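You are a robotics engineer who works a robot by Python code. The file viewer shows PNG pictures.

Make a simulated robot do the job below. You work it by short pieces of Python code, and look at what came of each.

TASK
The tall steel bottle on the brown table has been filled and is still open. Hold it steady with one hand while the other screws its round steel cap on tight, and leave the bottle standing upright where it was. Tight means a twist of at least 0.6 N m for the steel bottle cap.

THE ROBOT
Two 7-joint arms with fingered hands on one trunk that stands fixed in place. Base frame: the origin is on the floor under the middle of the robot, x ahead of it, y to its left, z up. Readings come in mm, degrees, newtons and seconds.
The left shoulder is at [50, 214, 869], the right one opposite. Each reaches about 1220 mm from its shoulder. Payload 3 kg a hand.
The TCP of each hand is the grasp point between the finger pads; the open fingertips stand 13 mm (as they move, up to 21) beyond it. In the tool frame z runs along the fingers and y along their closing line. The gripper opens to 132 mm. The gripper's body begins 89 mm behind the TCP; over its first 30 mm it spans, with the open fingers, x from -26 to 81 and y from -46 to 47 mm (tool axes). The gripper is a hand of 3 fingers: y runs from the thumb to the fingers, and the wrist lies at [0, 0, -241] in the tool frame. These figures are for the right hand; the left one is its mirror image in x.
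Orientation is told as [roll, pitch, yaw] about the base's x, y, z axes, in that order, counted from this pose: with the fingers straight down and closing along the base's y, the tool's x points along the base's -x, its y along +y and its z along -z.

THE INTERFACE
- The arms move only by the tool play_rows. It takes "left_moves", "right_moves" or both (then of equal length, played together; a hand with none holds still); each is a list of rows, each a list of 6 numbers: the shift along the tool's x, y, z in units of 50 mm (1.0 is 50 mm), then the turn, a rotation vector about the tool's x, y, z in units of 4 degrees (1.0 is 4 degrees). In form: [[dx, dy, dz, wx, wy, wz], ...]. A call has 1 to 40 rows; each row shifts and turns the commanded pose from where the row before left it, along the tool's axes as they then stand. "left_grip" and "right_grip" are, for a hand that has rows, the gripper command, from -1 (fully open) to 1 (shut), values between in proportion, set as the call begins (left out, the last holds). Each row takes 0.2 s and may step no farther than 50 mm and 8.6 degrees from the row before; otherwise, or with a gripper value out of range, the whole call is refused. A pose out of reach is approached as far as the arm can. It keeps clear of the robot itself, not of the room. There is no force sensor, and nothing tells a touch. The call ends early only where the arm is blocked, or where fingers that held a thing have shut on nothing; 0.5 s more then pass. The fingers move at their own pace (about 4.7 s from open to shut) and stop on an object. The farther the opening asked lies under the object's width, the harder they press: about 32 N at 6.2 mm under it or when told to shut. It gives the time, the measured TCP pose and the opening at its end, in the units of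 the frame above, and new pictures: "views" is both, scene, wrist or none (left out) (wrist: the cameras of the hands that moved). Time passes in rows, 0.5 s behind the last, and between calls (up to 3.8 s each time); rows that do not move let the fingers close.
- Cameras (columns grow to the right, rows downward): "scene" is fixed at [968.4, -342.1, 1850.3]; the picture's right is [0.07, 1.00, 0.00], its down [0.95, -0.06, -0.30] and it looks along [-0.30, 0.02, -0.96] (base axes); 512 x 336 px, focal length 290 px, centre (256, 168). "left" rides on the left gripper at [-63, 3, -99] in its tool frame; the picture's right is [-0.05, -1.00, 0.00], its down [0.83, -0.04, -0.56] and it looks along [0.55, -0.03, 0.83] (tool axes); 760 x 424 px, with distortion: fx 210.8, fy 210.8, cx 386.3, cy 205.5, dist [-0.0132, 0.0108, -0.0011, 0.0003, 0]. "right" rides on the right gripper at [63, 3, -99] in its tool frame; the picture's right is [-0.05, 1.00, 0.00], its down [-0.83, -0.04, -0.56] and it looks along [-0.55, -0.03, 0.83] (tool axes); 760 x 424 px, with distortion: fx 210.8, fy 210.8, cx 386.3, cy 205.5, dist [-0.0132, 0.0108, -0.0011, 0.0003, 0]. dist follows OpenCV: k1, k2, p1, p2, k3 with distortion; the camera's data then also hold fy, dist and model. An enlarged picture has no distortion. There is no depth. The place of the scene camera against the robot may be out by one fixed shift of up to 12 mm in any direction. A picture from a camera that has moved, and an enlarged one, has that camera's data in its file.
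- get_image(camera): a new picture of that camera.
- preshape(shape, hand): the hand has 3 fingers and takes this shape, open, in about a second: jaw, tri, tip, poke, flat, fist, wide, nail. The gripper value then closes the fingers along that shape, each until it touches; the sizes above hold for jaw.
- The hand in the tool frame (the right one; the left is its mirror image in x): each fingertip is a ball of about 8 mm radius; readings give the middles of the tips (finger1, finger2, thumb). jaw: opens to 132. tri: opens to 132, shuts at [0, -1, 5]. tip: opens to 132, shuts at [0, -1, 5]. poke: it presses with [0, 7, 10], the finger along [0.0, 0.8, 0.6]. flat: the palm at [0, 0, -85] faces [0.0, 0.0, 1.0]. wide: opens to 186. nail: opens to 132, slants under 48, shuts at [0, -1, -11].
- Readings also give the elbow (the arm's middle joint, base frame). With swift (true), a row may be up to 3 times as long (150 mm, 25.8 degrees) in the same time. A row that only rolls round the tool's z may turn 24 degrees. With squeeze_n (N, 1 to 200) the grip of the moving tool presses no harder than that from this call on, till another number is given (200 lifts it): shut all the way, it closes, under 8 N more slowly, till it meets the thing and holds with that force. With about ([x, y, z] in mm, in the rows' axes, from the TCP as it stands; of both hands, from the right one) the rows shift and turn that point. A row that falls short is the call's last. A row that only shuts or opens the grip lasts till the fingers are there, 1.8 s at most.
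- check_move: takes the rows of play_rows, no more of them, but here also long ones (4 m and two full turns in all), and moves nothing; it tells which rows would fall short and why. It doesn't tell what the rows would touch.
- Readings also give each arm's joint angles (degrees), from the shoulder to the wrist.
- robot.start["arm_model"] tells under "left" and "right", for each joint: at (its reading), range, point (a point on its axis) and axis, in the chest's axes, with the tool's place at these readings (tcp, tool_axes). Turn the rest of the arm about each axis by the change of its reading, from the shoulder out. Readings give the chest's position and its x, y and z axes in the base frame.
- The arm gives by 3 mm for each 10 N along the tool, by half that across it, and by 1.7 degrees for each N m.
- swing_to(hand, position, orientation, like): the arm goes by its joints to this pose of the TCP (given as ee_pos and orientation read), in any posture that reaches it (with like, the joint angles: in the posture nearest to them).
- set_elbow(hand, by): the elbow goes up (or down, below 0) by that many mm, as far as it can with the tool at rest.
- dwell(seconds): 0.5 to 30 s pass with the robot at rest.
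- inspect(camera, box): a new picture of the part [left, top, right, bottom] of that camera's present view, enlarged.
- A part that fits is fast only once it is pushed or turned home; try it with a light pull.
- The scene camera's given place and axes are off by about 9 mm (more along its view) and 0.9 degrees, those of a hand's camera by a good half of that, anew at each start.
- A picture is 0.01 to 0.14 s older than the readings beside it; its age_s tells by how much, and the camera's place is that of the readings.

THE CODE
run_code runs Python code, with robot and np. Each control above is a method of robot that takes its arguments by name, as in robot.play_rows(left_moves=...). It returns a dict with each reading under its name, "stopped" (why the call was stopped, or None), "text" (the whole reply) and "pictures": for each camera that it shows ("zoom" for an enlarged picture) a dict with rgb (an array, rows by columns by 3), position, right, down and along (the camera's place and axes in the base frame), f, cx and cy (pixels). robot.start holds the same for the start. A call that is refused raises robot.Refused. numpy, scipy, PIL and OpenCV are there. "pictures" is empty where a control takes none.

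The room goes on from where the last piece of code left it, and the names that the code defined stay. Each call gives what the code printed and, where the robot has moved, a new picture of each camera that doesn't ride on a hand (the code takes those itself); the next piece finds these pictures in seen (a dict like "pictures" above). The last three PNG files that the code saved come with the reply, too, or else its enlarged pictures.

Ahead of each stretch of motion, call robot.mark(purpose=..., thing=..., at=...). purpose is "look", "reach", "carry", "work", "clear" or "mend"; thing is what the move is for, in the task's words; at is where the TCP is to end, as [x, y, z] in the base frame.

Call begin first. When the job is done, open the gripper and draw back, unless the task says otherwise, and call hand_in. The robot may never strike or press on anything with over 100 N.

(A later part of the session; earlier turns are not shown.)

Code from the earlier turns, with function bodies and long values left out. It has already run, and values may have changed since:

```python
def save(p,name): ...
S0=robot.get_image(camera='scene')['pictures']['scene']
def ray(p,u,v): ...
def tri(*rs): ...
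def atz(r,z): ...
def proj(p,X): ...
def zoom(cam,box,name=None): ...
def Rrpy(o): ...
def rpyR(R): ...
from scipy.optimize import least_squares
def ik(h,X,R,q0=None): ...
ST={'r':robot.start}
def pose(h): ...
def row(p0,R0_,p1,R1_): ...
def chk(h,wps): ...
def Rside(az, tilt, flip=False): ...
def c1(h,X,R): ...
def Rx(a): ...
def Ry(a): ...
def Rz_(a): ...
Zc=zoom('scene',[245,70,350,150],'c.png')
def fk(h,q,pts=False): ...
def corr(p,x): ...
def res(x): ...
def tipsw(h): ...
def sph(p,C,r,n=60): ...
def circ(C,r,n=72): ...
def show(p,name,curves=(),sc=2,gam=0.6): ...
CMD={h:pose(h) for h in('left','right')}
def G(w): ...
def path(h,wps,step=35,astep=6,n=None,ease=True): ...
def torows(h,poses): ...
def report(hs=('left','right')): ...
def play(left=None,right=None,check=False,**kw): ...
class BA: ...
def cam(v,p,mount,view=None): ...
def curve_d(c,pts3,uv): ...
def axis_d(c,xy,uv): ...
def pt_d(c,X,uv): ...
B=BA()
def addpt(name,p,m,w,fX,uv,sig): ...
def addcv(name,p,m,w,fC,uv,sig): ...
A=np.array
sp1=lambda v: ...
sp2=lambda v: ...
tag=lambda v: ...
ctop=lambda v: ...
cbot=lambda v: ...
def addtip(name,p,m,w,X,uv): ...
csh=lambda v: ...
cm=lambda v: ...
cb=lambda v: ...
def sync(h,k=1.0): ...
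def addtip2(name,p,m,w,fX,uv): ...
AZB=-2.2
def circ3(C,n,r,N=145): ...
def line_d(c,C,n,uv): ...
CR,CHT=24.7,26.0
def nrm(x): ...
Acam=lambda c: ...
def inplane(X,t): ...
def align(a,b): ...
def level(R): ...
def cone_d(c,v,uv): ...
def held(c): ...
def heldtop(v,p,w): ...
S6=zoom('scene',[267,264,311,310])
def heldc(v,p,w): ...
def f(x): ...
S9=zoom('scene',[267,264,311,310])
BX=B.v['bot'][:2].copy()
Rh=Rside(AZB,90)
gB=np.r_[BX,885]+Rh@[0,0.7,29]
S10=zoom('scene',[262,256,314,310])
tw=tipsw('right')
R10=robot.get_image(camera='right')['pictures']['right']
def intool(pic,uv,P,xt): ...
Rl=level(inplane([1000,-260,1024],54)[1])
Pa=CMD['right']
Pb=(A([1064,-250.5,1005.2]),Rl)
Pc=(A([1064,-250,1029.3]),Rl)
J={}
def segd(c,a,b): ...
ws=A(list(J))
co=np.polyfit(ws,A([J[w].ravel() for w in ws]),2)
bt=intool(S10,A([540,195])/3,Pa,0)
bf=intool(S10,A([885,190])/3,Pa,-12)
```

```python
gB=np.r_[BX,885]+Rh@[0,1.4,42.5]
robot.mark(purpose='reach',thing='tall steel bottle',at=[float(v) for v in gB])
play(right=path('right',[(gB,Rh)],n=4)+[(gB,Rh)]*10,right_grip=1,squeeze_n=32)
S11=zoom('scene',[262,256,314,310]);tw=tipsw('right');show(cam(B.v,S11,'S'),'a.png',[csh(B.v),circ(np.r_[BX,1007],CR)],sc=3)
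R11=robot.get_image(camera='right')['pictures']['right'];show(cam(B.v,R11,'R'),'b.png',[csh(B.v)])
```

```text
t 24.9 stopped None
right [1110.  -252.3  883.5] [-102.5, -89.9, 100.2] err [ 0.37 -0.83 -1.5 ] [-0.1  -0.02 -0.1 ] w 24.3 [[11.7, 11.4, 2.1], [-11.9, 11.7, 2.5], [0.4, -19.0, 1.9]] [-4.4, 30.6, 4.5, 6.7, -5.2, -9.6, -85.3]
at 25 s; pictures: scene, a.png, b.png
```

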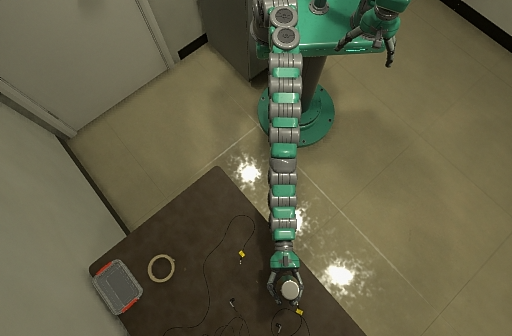

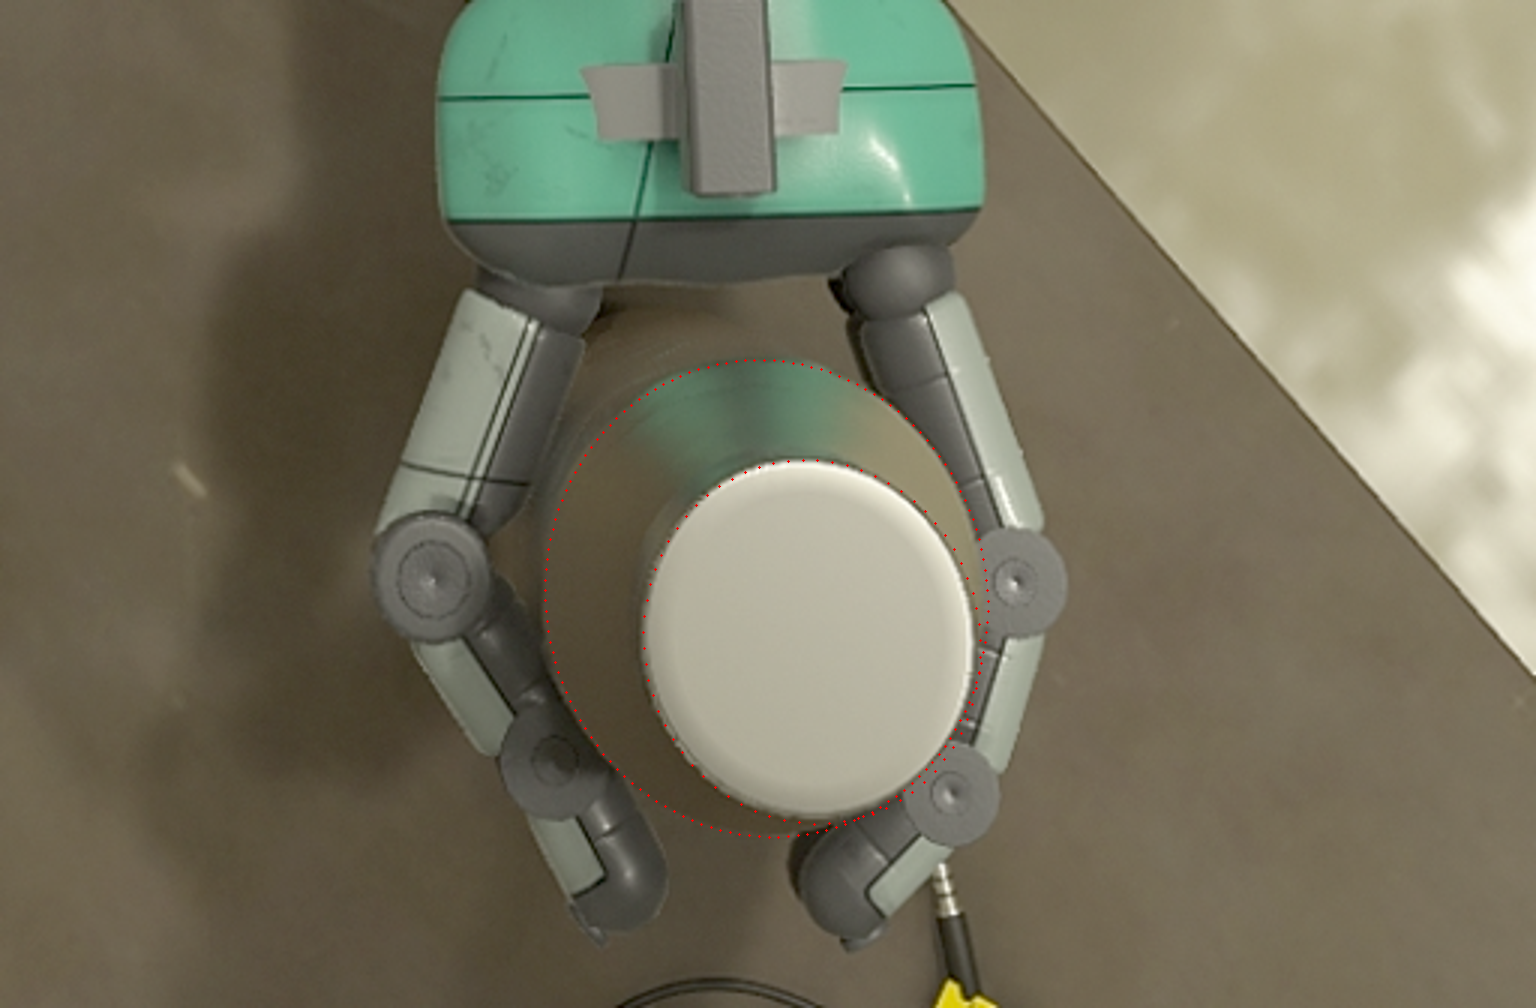

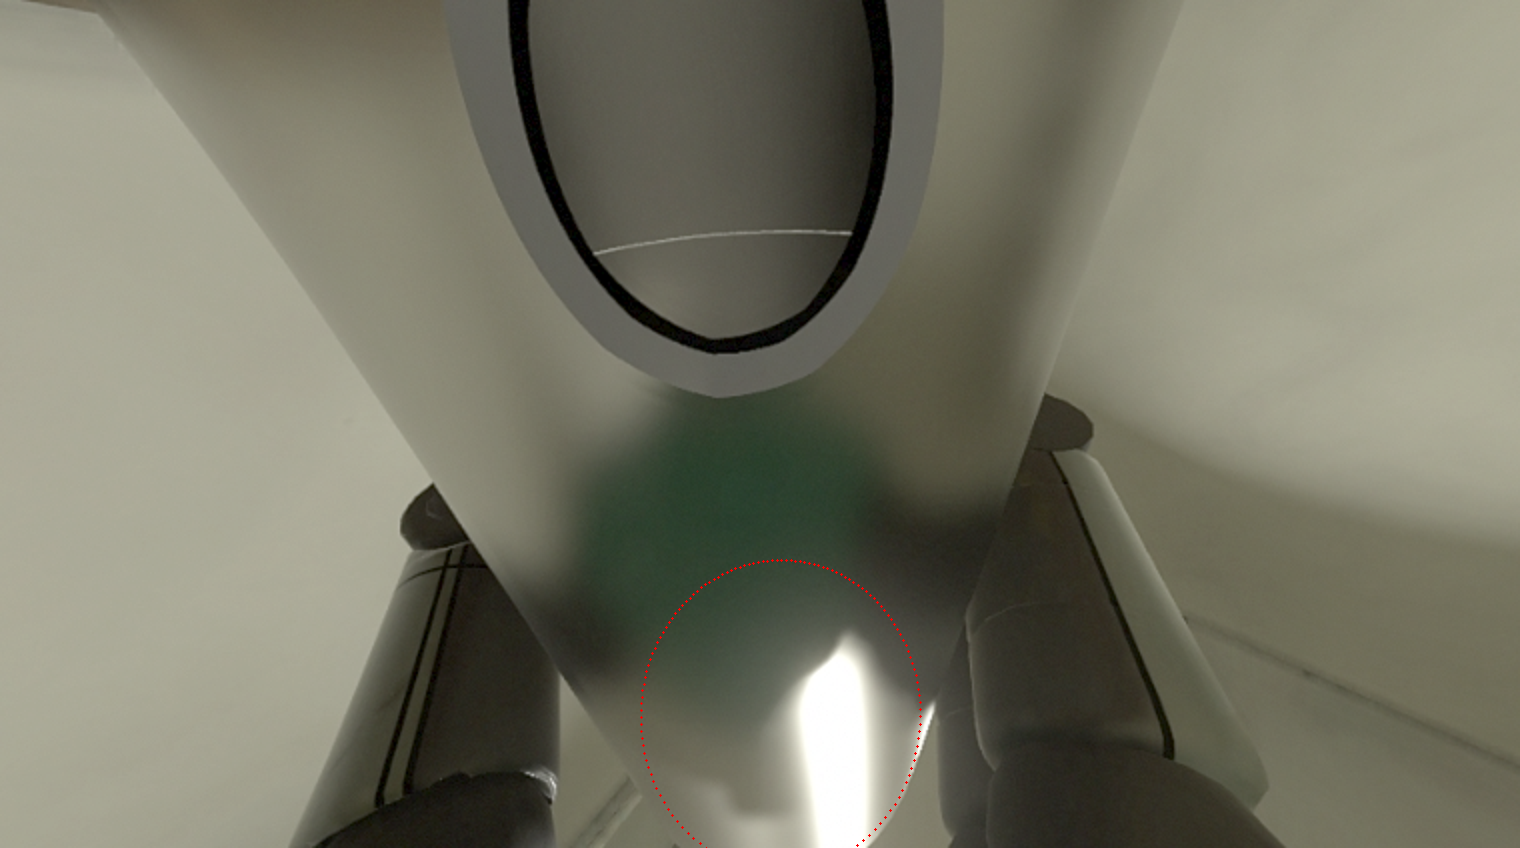

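```python
SP=A([712.,25.]);azS=float(np.degrees(np.arctan2(SP[1]+213.8,SP[0]-51.3)));RS=Rside(azS,90)
gS=np.r_[SP,885]+RS@[0,1.4,42.5]
robot.mark(purpose='carry',thing='tall steel bottle',at=[float(v) for v in gS])
play(right=path('right',[(gB+[-2,1,22],Rh)],n=4))
S12=zoom('scene',[262,256,314,310]);show(cam(B.v,S12,'S'),'a.png',[circ(np.r_[BX+[-2,1],1007+20],CR),circ(np.r_[BX+[-2,1],941+20],35)],sc=3)
R12=robot.get_image(camera='right')['pictures']['right'];show(cam(B.v,R12,'R'),'b.png',[],sc=1)
RL=Rside(56,0);N=22
pr=path('right',[((gB+gS)/2+[0,0,28],Rside((AZB+azS)/2-2,90)),(gS,RS)],n=N)
pl=path('left',[(A([640,25,1125]),Rside(35,0)),(np.r_[SP,1058],RL)],n=N)
play(left=pl,right=pr,check=True)
ql=ST['r']['left_joint angles'];qr=ST['r']['right_joint angles']
def dense(P):return np.concatenate([np.linspace(P[i],P[i+1],5) for i in range(len(P)-1)])
for a,b in list(zip(pl,pr))[1::2]:
    ql,e1=ik('left',*a,ql);qr,e2=ik('right',*b,qr)
    Pl=dense(fk('left',ql,True)[2]);Pr=dense(fk('right',qr,True)[2])
    print(round(np.min(np.linalg.norm(Pl[:,None]-Pr[None],axis=2))),ql.round(),qr.round(),round(e1+e2,1))
```

```text
t 26.1 stopped None
right [1107.1 -251.4  907.1] [-168.9, -89.7, 166.8] err [-0.53 -0.93  0.1 ] [-0.07 -0.29  0.1 ] w 24.5 [[11.2, 7.5, -0.1], [-11.9, 7.8, 0.7], [-0.4, -16.3, -0.1]] [-4.8, 29.5, 4.8, 7.7, -5.5, -9.9, -85.6]
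every row is in reach
left fingertips at the last pose, as now bent (base frame): [[658.0, 76.0, 1053.0], [644.0, 56.0, 1053.0], [774.0, -17.0, 1054.0]]
right fingertips at the last pose, as now bent (base frame): [[748.0, 48.0, 873.0], [748.0, 48.0, 897.0], [756.0, 25.0, 884.0]]
232 [-26.   2.  -1.  19.   1.  32.  98.] [ -6.  28.   5.   9.  -5. -11. -86.] 0.0
224 [-25.   3.  -1.  18.   2.  32. 101.] [ -7.  27.   5.  12.  -5. -13. -88.] 0.0
218 [-23.   4.  -1.  17.   2.  33. 107.] [ -7.  24.   5.  16.  -5. -16. -90.] 0.0
211 [-20.   6.  -1.  16.   3.  33. 114.] [ -8.  22.   5.  20.  -4. -19. -91.] 0.0
199 [-18.   8.  -2.  14.   3.  34. 122.] [ -9.  21.   4.  23.  -4. -22. -92.] 0.0
195 [-16.  10.  -2.  12.   3.  35. 132.] [-11.  19.   3.  26.  -3. -24. -93.] 0.0
208 [-15.  12.  -1.   9.   2.  36. 141.] [-13.  18.   3.  29.  -3. -27. -93.] 0.0
223 [-15.  14.  -1.   8.   2.  36. 149.] [-16.  17.   2.  31.  -3. -29. -93.] 0.0
195 [-15.  15.  -1.   7.   1.  36. 156.] [-18.  17.   2.  32.  -3. -30. -93.] 0.0
178 [-15.  16.  -1.   6.   1.  36. 160.] [-20.  17.   2.  33.  -3. -32. -93.] 0.0
173 [-15.  17.  -0.   6.   1.  36. 162.] [-20.  17.   2.  34.  -3. -32. -93.] 0.0
at 26 s; pictures: scene, a.png, b.png
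```

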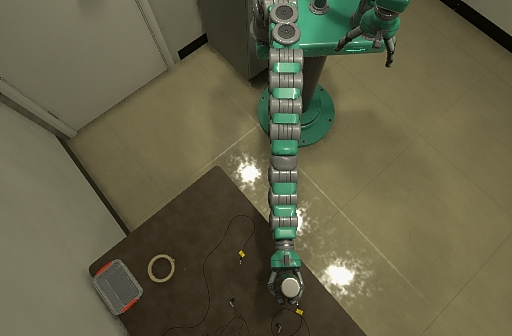

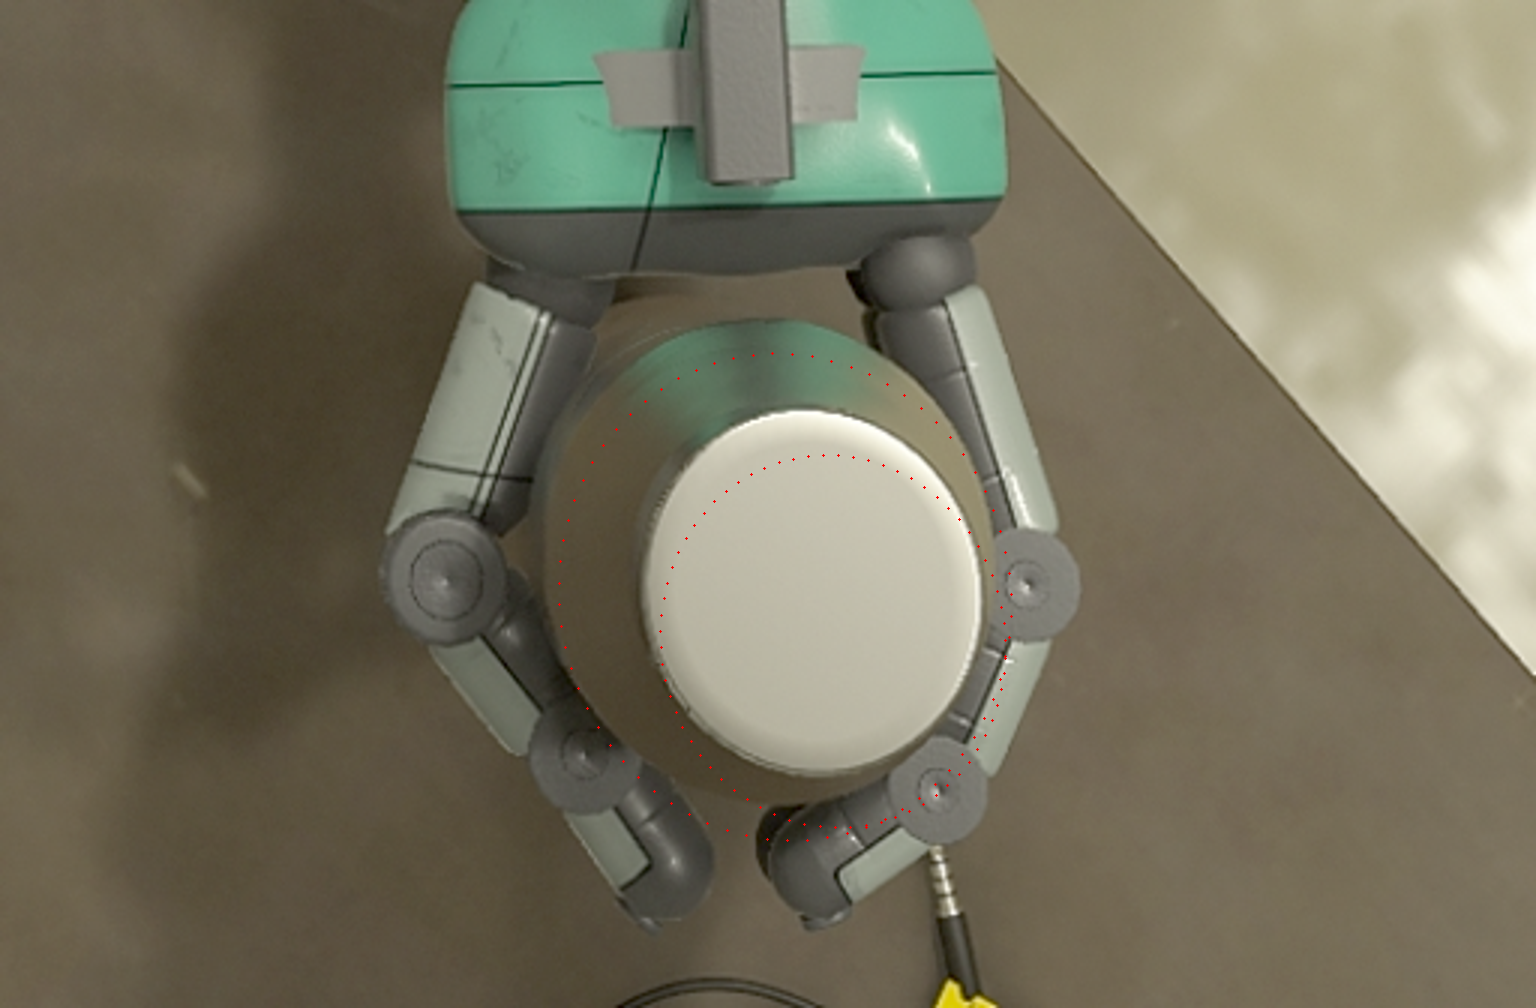

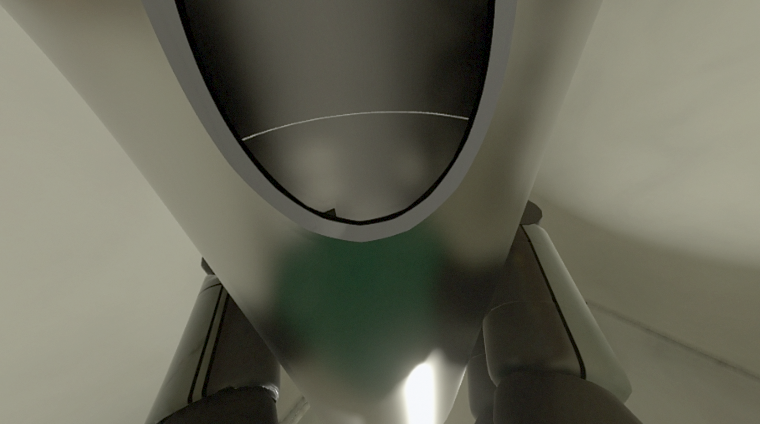

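```python
gS=np.r_[SP,885]+RS@[0,3.5,47.5]
robot.mark(purpose='carry',thing='tall steel bottle',at=[float(v) for v in gS])
pr=path('right',[((gB+gS)/2+[0,0,28],Rside((AZB+azS)/2-2,90)),(gS,RS)],n=N)
play(left=pl,right=pr,left_grip=G(78))
L1=robot.get_image(camera='left')['pictures']['left'];twl=tipsw('left')
show(L1,'a.png',[circ(np.r_[SP,1007],CR),circ(np.r_[SP,941],35)]+[sph(L1,c,8.2) for c in twl])
u=proj(S0,np.r_[SP,960])[0];print(u)
S13=zoom('scene',[u[0]-45,u[1]-32,u[0]+45,u[1]+28]);show(cam(B.v,S13,'S'),'b.png',[circ(np.r_[SP,1007],CR),circ(np.r_[SP,941],35),circ(np.r_[SP,753],35)]+[sph(S13,c,8.2) for c in twl],sc=3)
R13=robot.get_image(camera='right')['pictures']['right'];show(R13,'c.png',sc=1)
```

```text
t 30.9 stopped None
left [ 712.5   24.9 1058.9] [0.0, 0.2, 56.2] err [ 0.5 -0.1  0.9] [-0.17  0.11  0.2 ] w 77.8 [[-11.3, 47.4, 4.8], [12.8, 46.8, 5.2], [0.3, -47.1, 3.5]] [-12.5, 16.8, -2.0, 5.4, 2.8, 35.9, 162.5]
right [755.7  44.7 884.6] [150.3, -89.7, -130.4] err [ 0.22  0.26 -0.4 ] [ 0.23 -0.19  0.03] w 24.3 [[11.3, 9.4, 0.9], [-12.2, 9.3, 0.7], [-0.4, -16.3, -0.1]] [-20.5, 17.3, 1.4, 33.2, -1.6, -31.7, -91.8]
[364.38 166.78]
at 31 s; pictures: scene, a.png, b.png, c.png
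```

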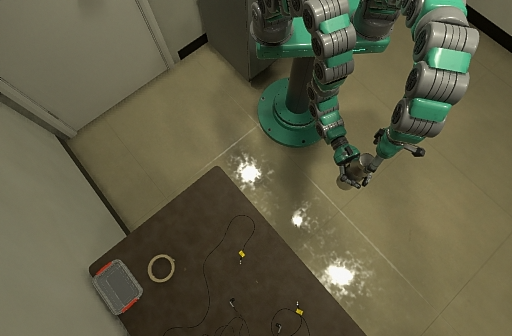

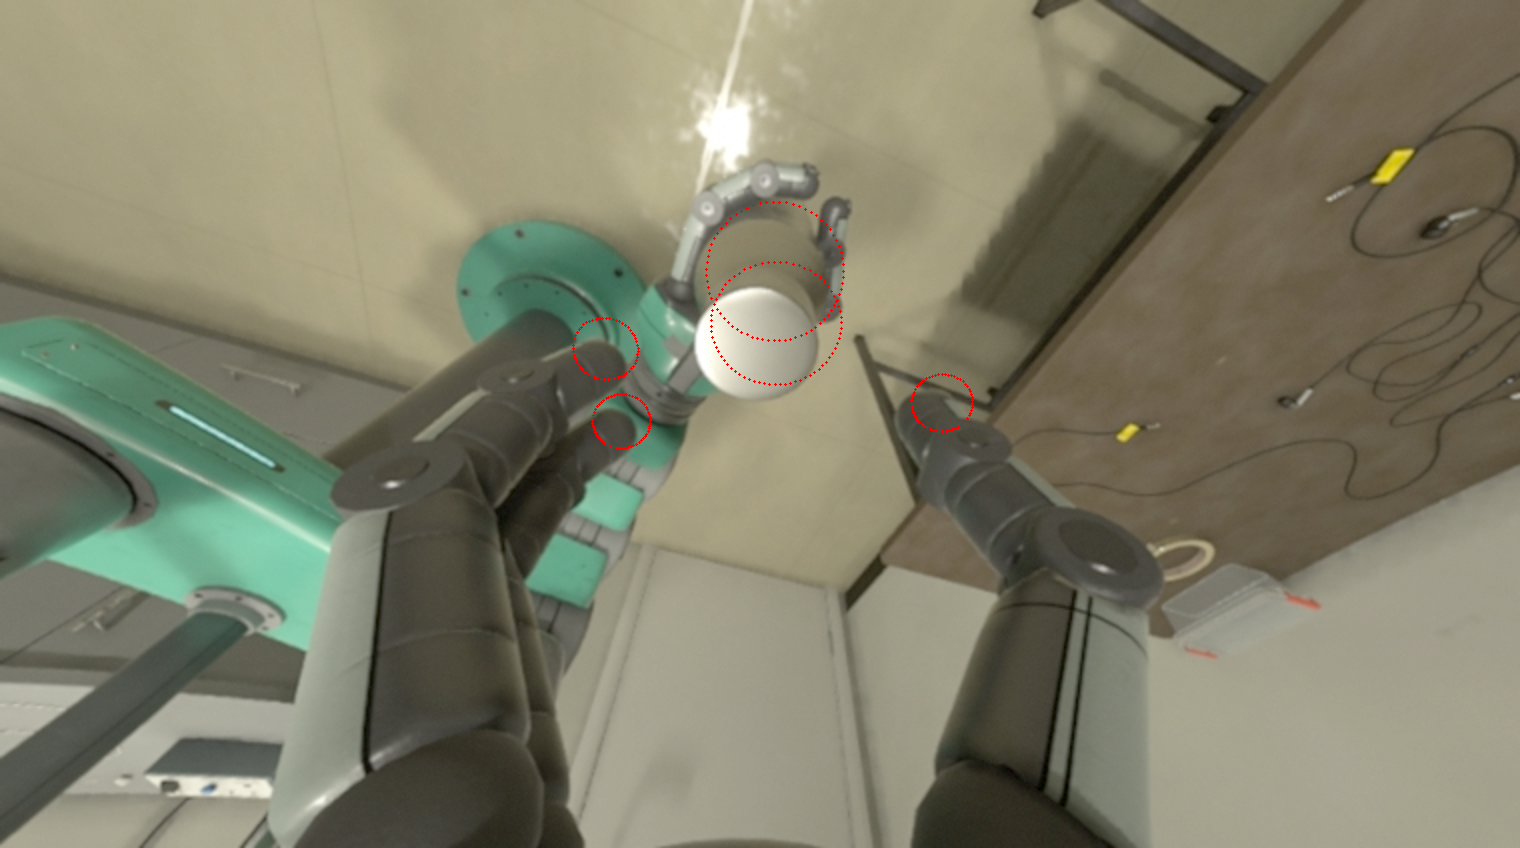

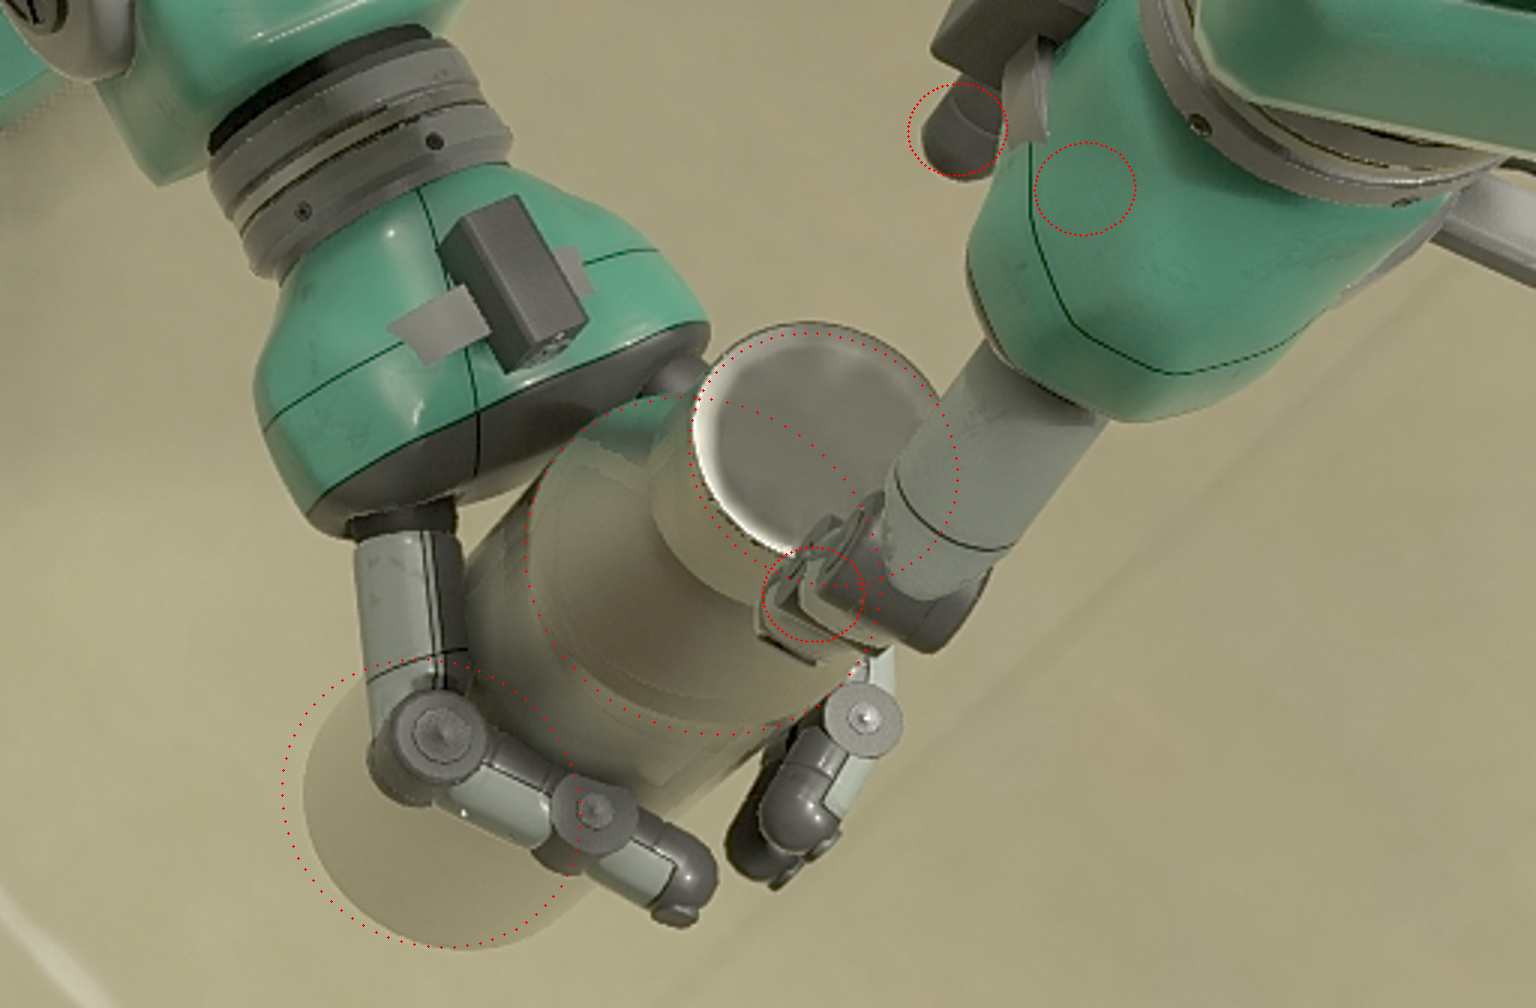

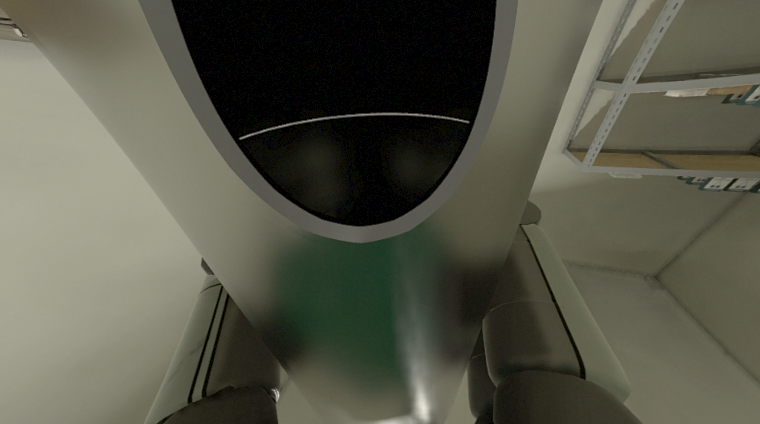

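```python
La=zoom('left',[270,115,500,243]);show(La,'a.png',gam=.8)
Lb=zoom('left',[530,140,690,230]);show(Lb,'b.png',gam=.8)
Lc=zoom('left',[215,95,345,185]);show(Lc,'c.png',gam=.8)
```

```text
at 31 s; pictures: a.png, b.png, c.png
```

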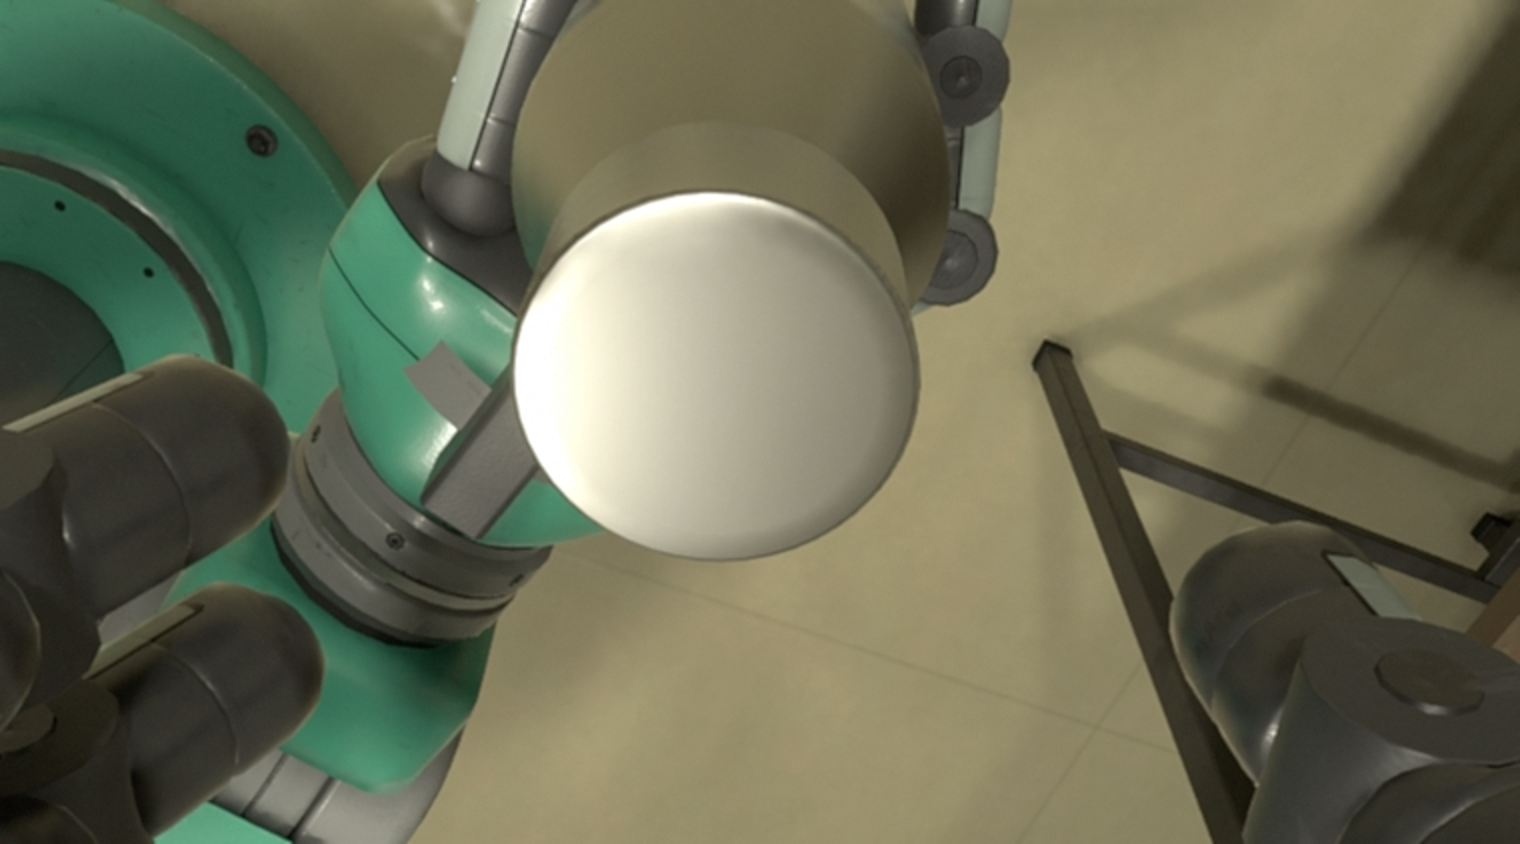

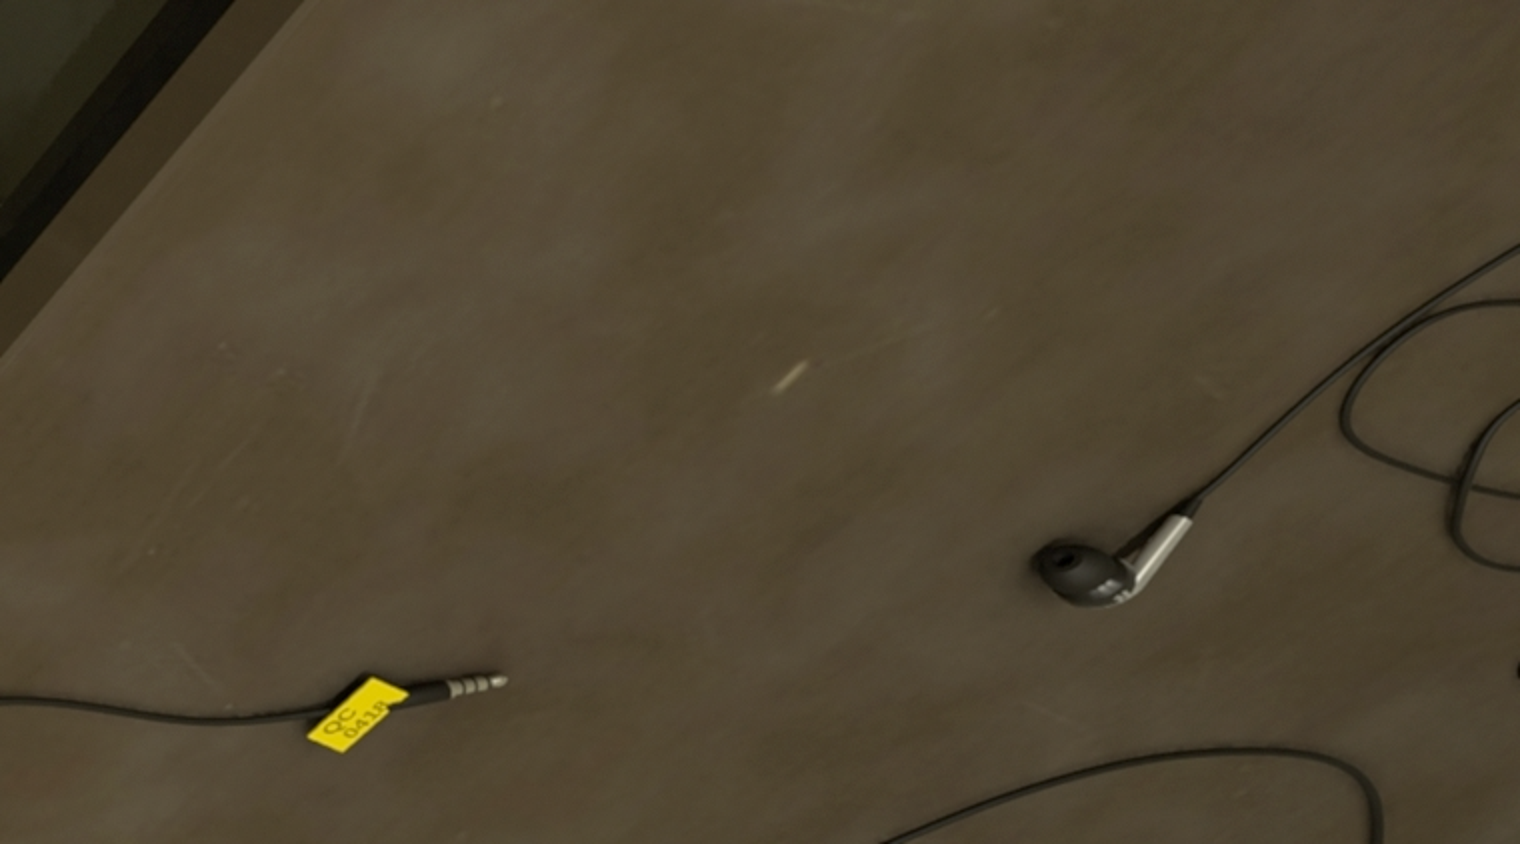

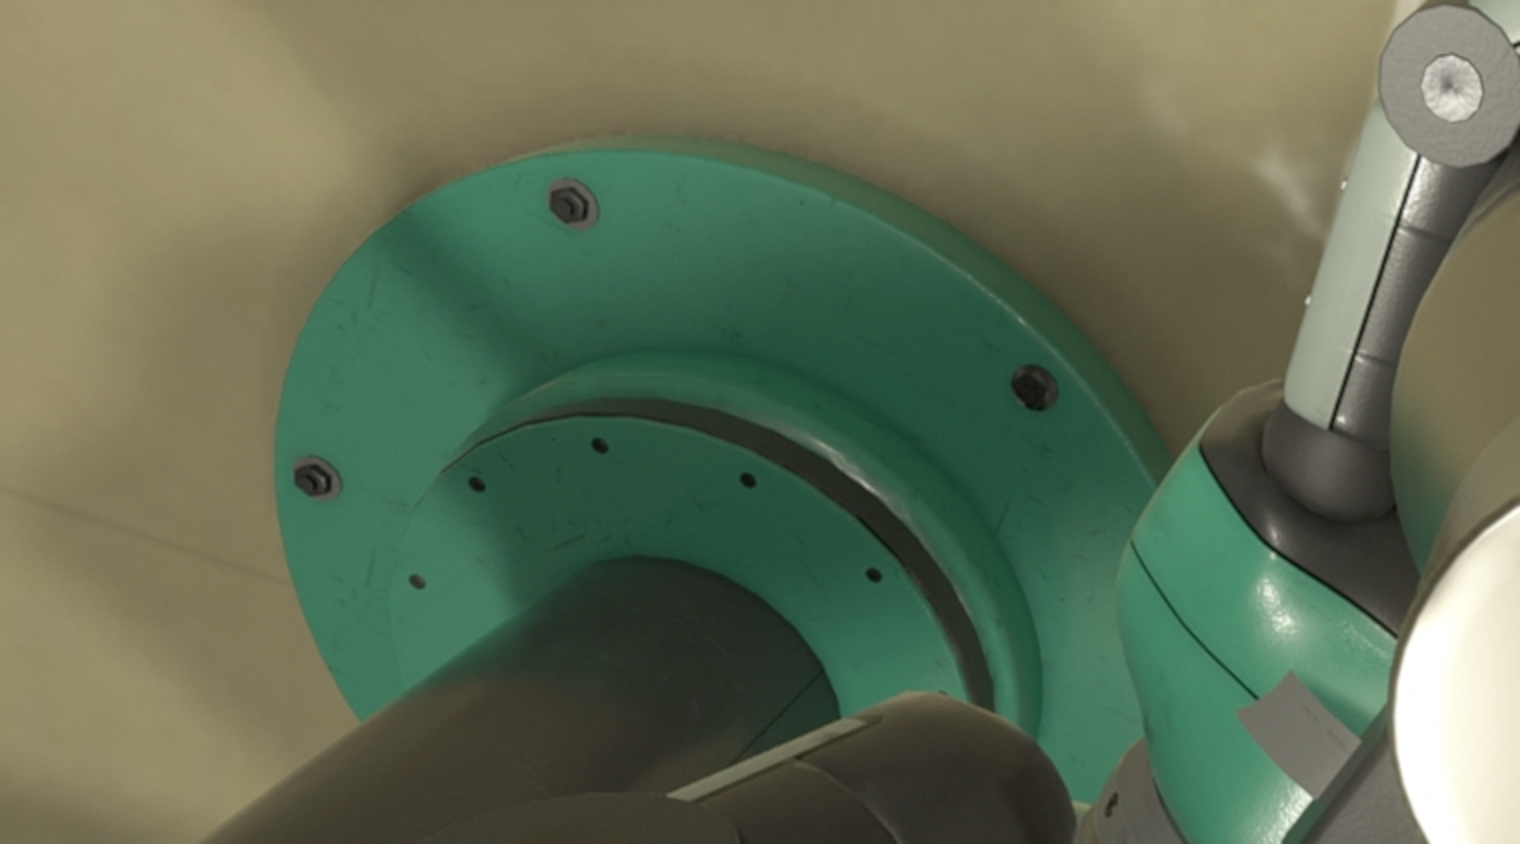

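```python
B1=B;B=BA()
B.add('S',B1.v['S'],[.7,.7,.7,.03,.03,.03]);B.add('L',np.zeros(6),[4,4,5,.45,.45,.45]);B.add('tipr',8.2,.15)
B.add('top',np.r_[SP,1006],[10,10,2]);B.add('tilt',[0,0],3);B.add('bolt',[225,15,30])
addpt('tag',Lb,'L',None,lambda v:B1.v['tag'],A([357,715])/2,2.5);addpt('sp2',Lb,'L',None,lambda v:sp2(B1.v),A([791,377])/2,2.5)
bol=lambda v,ks:[[v['bolt'][0]*np.cos(np.radians(v['bolt'][1]+60*k)),v['bolt'][0]*np.sin(np.radians(v['bolt'][1]+60*k)),v['bolt'][2]] for k in ks]
addpt('boltL',Lc,'L',None,lambda v:bol(v,[-1,0,1]),A([[1034,387],[574,205],[317,479]])/2,1.5)
addpt('boltS',Zc,'S',None,lambda v:bol(v,[-2,-1,0,1,2]),A([[111.5,121],[138,252],[281.5,300],[391.5,212.5],[357,84.5]]),1.)
pL,RLc=CMD['left'];tl=A([[-12,46.8,4.9],[12,46.8,4.9],[0,-47.5,4.1]])@RLc.T+pL+[.3,0,.5]
addtip('f1',La,'L',None,tl[0],A([[235,372],[272,402],[290,450],[276,503],[240,535]])/2)
addtip('f2',La,'L',None,tl[1],A([[275,598],[310,627],[325,667],[313,712],[280,745]])/2)
addtip('th',La,'L',None,tl[2],A([[1235,535],[1195,563],[1175,597],[1171,640],[1188,682]])/2)
bc=lambda v,d,r:circ3(v['top']-d*nrm(v['tilt']),nrm(v['tilt']),r)
addcv('capL',La,'L',None,lambda v:bc(v,.8,CR),A([[513,385],[920,375],[720,561],[580,515],[865,505]])/2,1.5)
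addcv('capLb',La,'L',None,lambda v:bc(v,26,CR),A([[720,121],[600,165],[850,172]])/2,2)
addcv('shL',La,'L',None,lambda v:bc(v,66,35),A([[511,170],[950,190],[535,80]])/2,1.5)
addcv('capS',S13,'S',None,lambda v:bc(v,.8,CR),A([[692,430],[810,321],[730,350],[900,352],[735,525]])/3,.8)
addcv('shS',S13,'S',None,lambda v:bc(v,66,35),A([[660,394],[590,422]])/3,1)
addcv('baS',S13,'S',None,lambda v:bc(v,251,35),A([[303,800],[350,905],[465,950]])/3,1.5)
B.terms.append(('sideS',lambda v:(line_d(cam(v,S13,'S'),v['top'],nrm(v['tilt']),A([[350,688],[490,535],[560,915],[720,773]])/3)-35)/.5))
addpt('tipS',S13,'S',None,lambda v:tl[1],A([964,137])/3,2)
B.solve()
print(tl.mean(0),B.v['nf1'],B.v['nth'])
```

```text
S [  2.97   2.81 -15.12   0.02  -0.24  -0.02] +- [1.08 0.53 0.72 0.03 0.03 0.03]
L [ -4.92 -14.73  -2.35  -3.48   3.6   -1.7 ] +- [0.54 0.81 1.2  0.24 0.11 0.21]
tipr [8.15] +- [0.14]
top [ 707.99   22.51 1007.13] +- [0.58 0.63 1.01]
tilt [-1.31 -0.26] +- [0.18 0.2 ]
bolt [244.1    6.67  41.61] +- [1.04 0.3  2.77]
nf1 [-0.59  0.71  0.06] +- [0.54 0.58 0.57]
nf2 [ 0.    0.37 -0.22] +- [0.5  0.54 0.56]
nth [ 0.47  1.46 -1.04] +- [0.56 0.92 0.83]
{'tag': 25.9, 'sp2': 27.6, 'boltL': 87.0, 'boltS': 1.8, 'f1': 0.5, 'f2': 0.3, 'th': 1.1, 'capL': 1.6, 'capLb': 1.5, 'shL': 4.3, 'capS': 0.9, 'shS': 0.1, 'baS': 1.4, 'sideS': 1.8, 'tipS': 2.2}
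[ 699.56   33.59 1053.87] [-0.59  0.71  0.06] [ 0.47  1.46 -1.04]
at 31 s; pictures: none, as the robot has not moved
```

```python
B.terms=[t for t in B.terms if t[0]!='boltL']
addpt('boltL',Lc,'L',None,lambda v:bol(v,[0,1,2]),A([[1034,387],[574,205],[317,479]])/2,1.5)
B.v['L']=np.zeros(6);B.v['S']=B1.v['S'].copy()
B.solve()
```

```text
S [  5.5    2.7  -15.43   0.02  -0.26  -0.03] +- [0.63 0.52 0.68 0.03 0.02 0.03]
L [ 4.79 -5.37 -3.76  0.14 -0.13  0.09] +- [0.44 0.48 0.68 0.07 0.05 0.08]
tipr [8.15] +- [0.14]
top [ 708.12   25.25 1006.7 ] +- [0.43 0.41 0.74]
tilt [-0.95 -0.54] +- [0.14 0.15]
bolt [245.62   5.91  41.26] +- [0.7  0.16 2.18]
nf1 [-0.15  0.21  0.02] +- [0.49 0.47 0.56]
nf2 [-0.03  0.44 -0.17] +- [0.5  0.5  0.55]
nth [ 0.22 -0.06  0.05] +- [0.46 0.51 0.55]
{'tag': 0.1, 'sp2': 0.2, 'boltS': 0.3, 'f1': 0.2, 'f2': 0.3, 'th': 0.3, 'capL': 0.7, 'capLb': 0.4, 'shL': 0.6, 'capS': 0.6, 'shS': 0.3, 'baS': 0.4, 'sideS': 1.7, 'tipS': 0.7, 'boltL': 0.2}
at 31 s; pictures: none, as the robot has not moved
```

```python
TOP=B.v['top'].copy();NB=nrm(B.v['tilt'])
RLg=align(A([0,0,1.]),NB)@RL;gL=TOP-8*NB-[.3,0,.5]
robot.mark(purpose='reach',thing='round steel cap',at=[float(v) for v in gL])
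play(left=path('left',[(gL+22*NB,RLg),(gL,RLg)],n=6),left_grip=G(64))
L2=zoom('left',[270,130,500,258]);c=cam(B.v,L2,'L');show(c,'a.png',[bc(B.v,.8,CR),bc(B.v,26,CR),bc(B.v,66,35)],gam=.8)
S14=zoom('scene',[u[0]-45,u[1]-32,u[0]+45,u[1]+28]);show(cam(B.v,S14,'S'),'b.png',[bc(B.v,.8,CR)],sc=2)
```

```text
t 32.5 stopped None
left [ 708.6   24.4 1001.4] [-0.6, -0.9, 56.1] err [ 0.65 -0.92  3.2 ] [-0.13 -0.05  0.09] w 63.0 [[-12.2, 40.1, 4.5], [12.6, 40.3, 5.7], [0.0, -40.5, 4.7]] [-12.6, 15.7, -2.5, 9.9, 2.8, 30.8, 162.5]
at 33 s; pictures: scene, a.png, b.png
```

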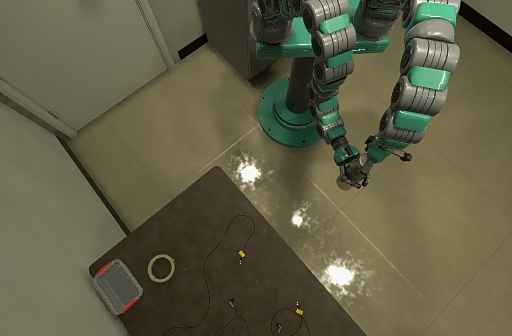

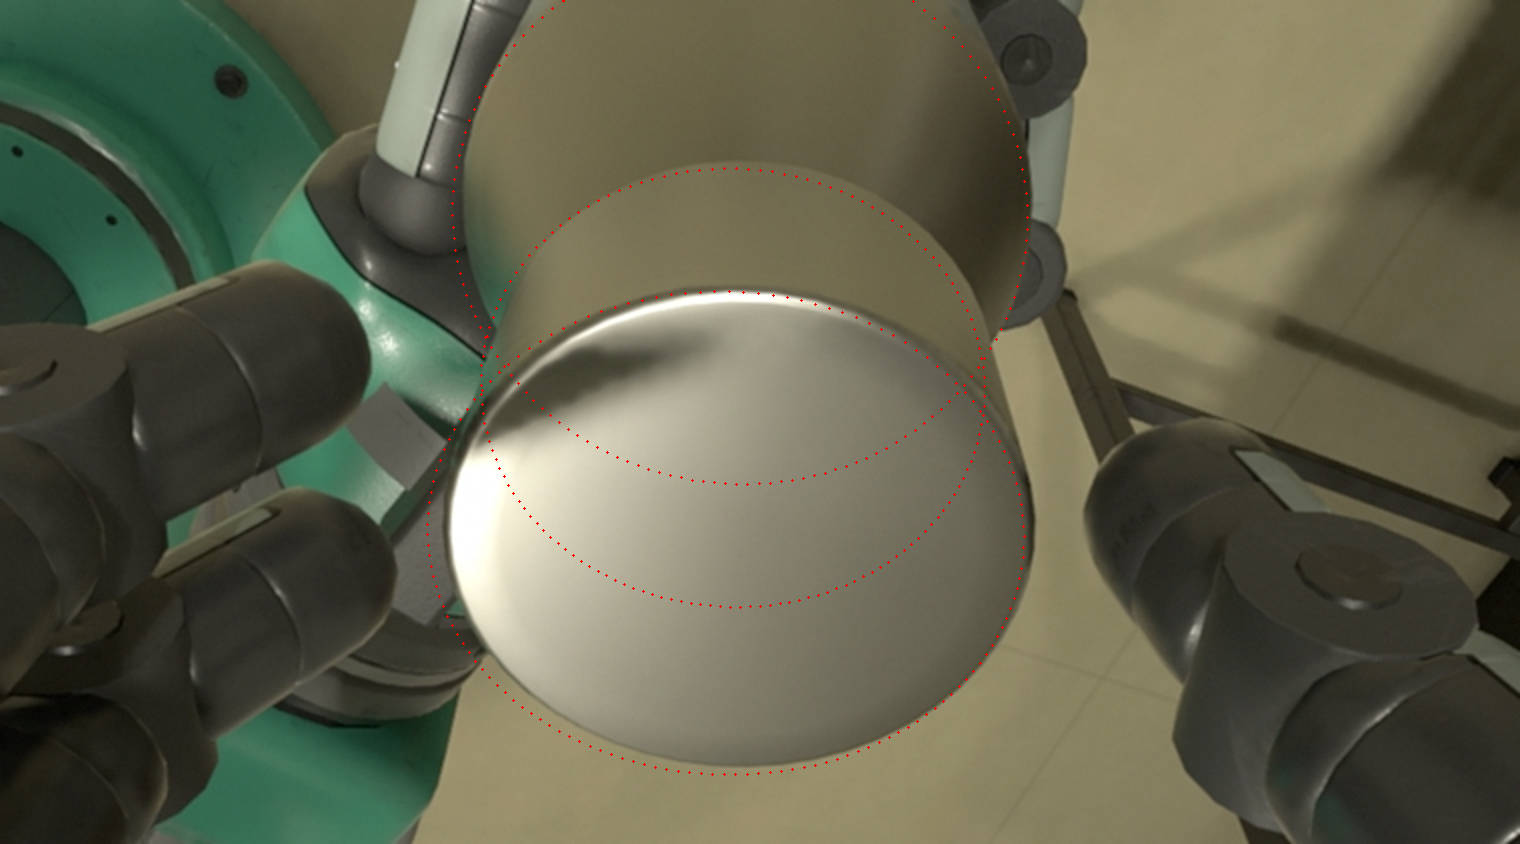

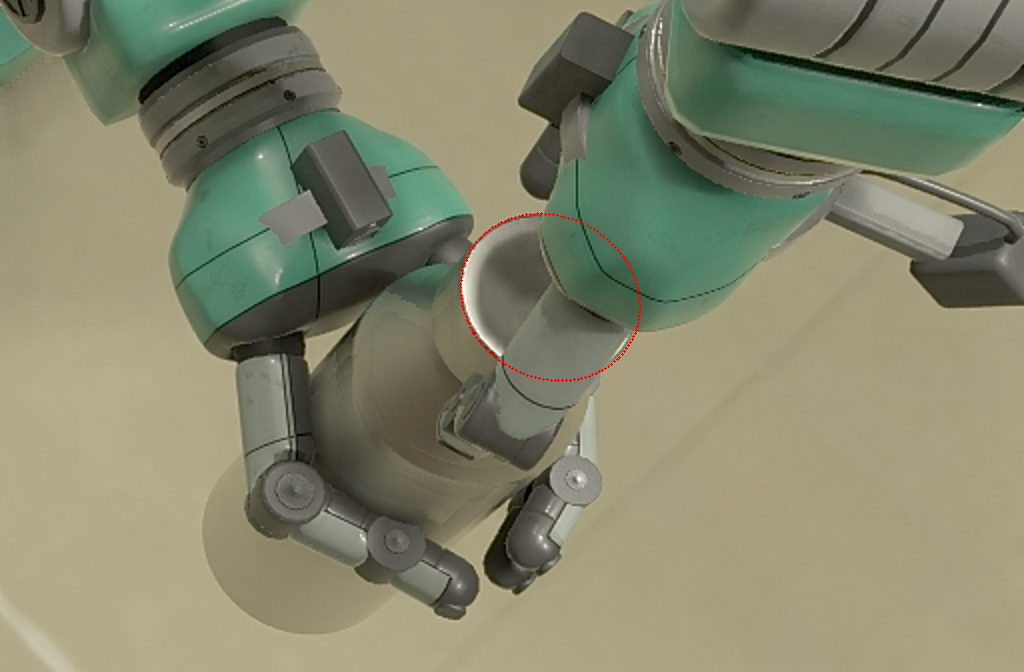

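```python
ca=cam(B.v,La,'L');LM=(RLc.T@(ca['position']-pL-[.3,0,.5]),RLc.T@Acam(ca))
def toolcam(p):
    q=dict(p);q['position']=LM[0];q['right'],q['down'],q['along']=LM[1].T;return q
c=toolcam(L2)
def f(x):
    n=nrm(x[3:]);C=x[:3]
    return np.r_[curve_d(c,circ3(C+.8*n,n,CR),A([[444,525],[1035,520],[740,768],[530,695],[950,697]])/2),
     curve_d(c,circ3(C+26*n,n,CR),A([[740,160],[600,200],[890,210]])/2)/1.5,curve_d(c,circ3(C+66*n,n,35),A([[463,200],[1032,210],[500,55]])/2),x[3:]/1]
s=least_squares(f,[0,0,-8,0,0]);print(s.x,s.fun)
p,R=CMD['left'];off=s.x[:3]-[0,0,-8];assert np.linalg.norm(off)<5
p2=p+R@off
play(left=[(p2,R)],left_grip=G(57))
play(left=[(p2,R)]*5,left_grip=1)
report()
L3=zoom('left',[270,130,500,258]);show(L3,'a.png',gam=.8)
SBOX=[u[0]-45,u[1]-32,u[0]+45,u[1]+28]
S15=zoom('scene',SBOX);show(cam(B.v,S15,'S'),'b.png',[bc(B.v,.8,CR)],sc=2)
R15=robot.get_image(camera='right')['pictures']['right'];Rs15=zoom('right',[570,40,760,200])
```

```text
[-0.91 -0.4  -6.45 -1.43  0.31] [ 0.56  0.04 -1.11  0.1   0.02 -1.2  -0.27  1.19  2.12  0.95 -1.45 -1.43
  0.31]
t 33.2 stopped None
left [707.9  24.6 997.6] [-0.6, -0.9, 56.1] err [-0.92 -1.27  0.93] [-0.13 -0.05  0.09] w 53.5 [[-11.5, 34.9, 4.0], [12.1, 34.8, 4.8], [0.2, -33.4, 2.7]] [-12.6, 15.8, -2.5, 9.9, 2.7, 30.8, 162.5]
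t 35.1 stopped None
left [707.9  24.5 997.2] [-0.5, -0.9, 56.1] err [-0.92 -1.37  0.53] [-0.08  0.04  0.1 ] w 40.3 [[-11.6, 28.4, 5.7], [12.6, 28.1, 5.1], [-0.3, -28.4, 3.9]] [-12.6, 15.8, -2.5, 9.9, 2.7, 30.8, 162.5]
t 35.1 stopped None
left [707.9  24.5 997.2] [-0.5, -0.9, 56.1] err [-0.92 -1.37  0.53] [-0.08  0.04  0.1 ] w 40.3 [[-11.6, 28.4, 5.7], [12.6, 28.1, 5.1], [-0.3, -28.4, 3.9]] [-12.6, 15.8, -2.5, 9.9, 2.7, 30.8, 162.5]
right [755.2  45.6 885. ] [-172.2, -89.7, -168.1] err [-0.28  1.16  0.  ] [ 0.06 -0.29 -0.17] w 24.4 [[11.9, 8.1, 1.2], [-12.2, 9.3, 0.7], [-0.4, -16.3, -0.1]] [-20.5, 17.3, 1.4, 33.2, -1.5, -31.8, -91.9]
at 35 s; pictures: scene, a.png, b.png
```

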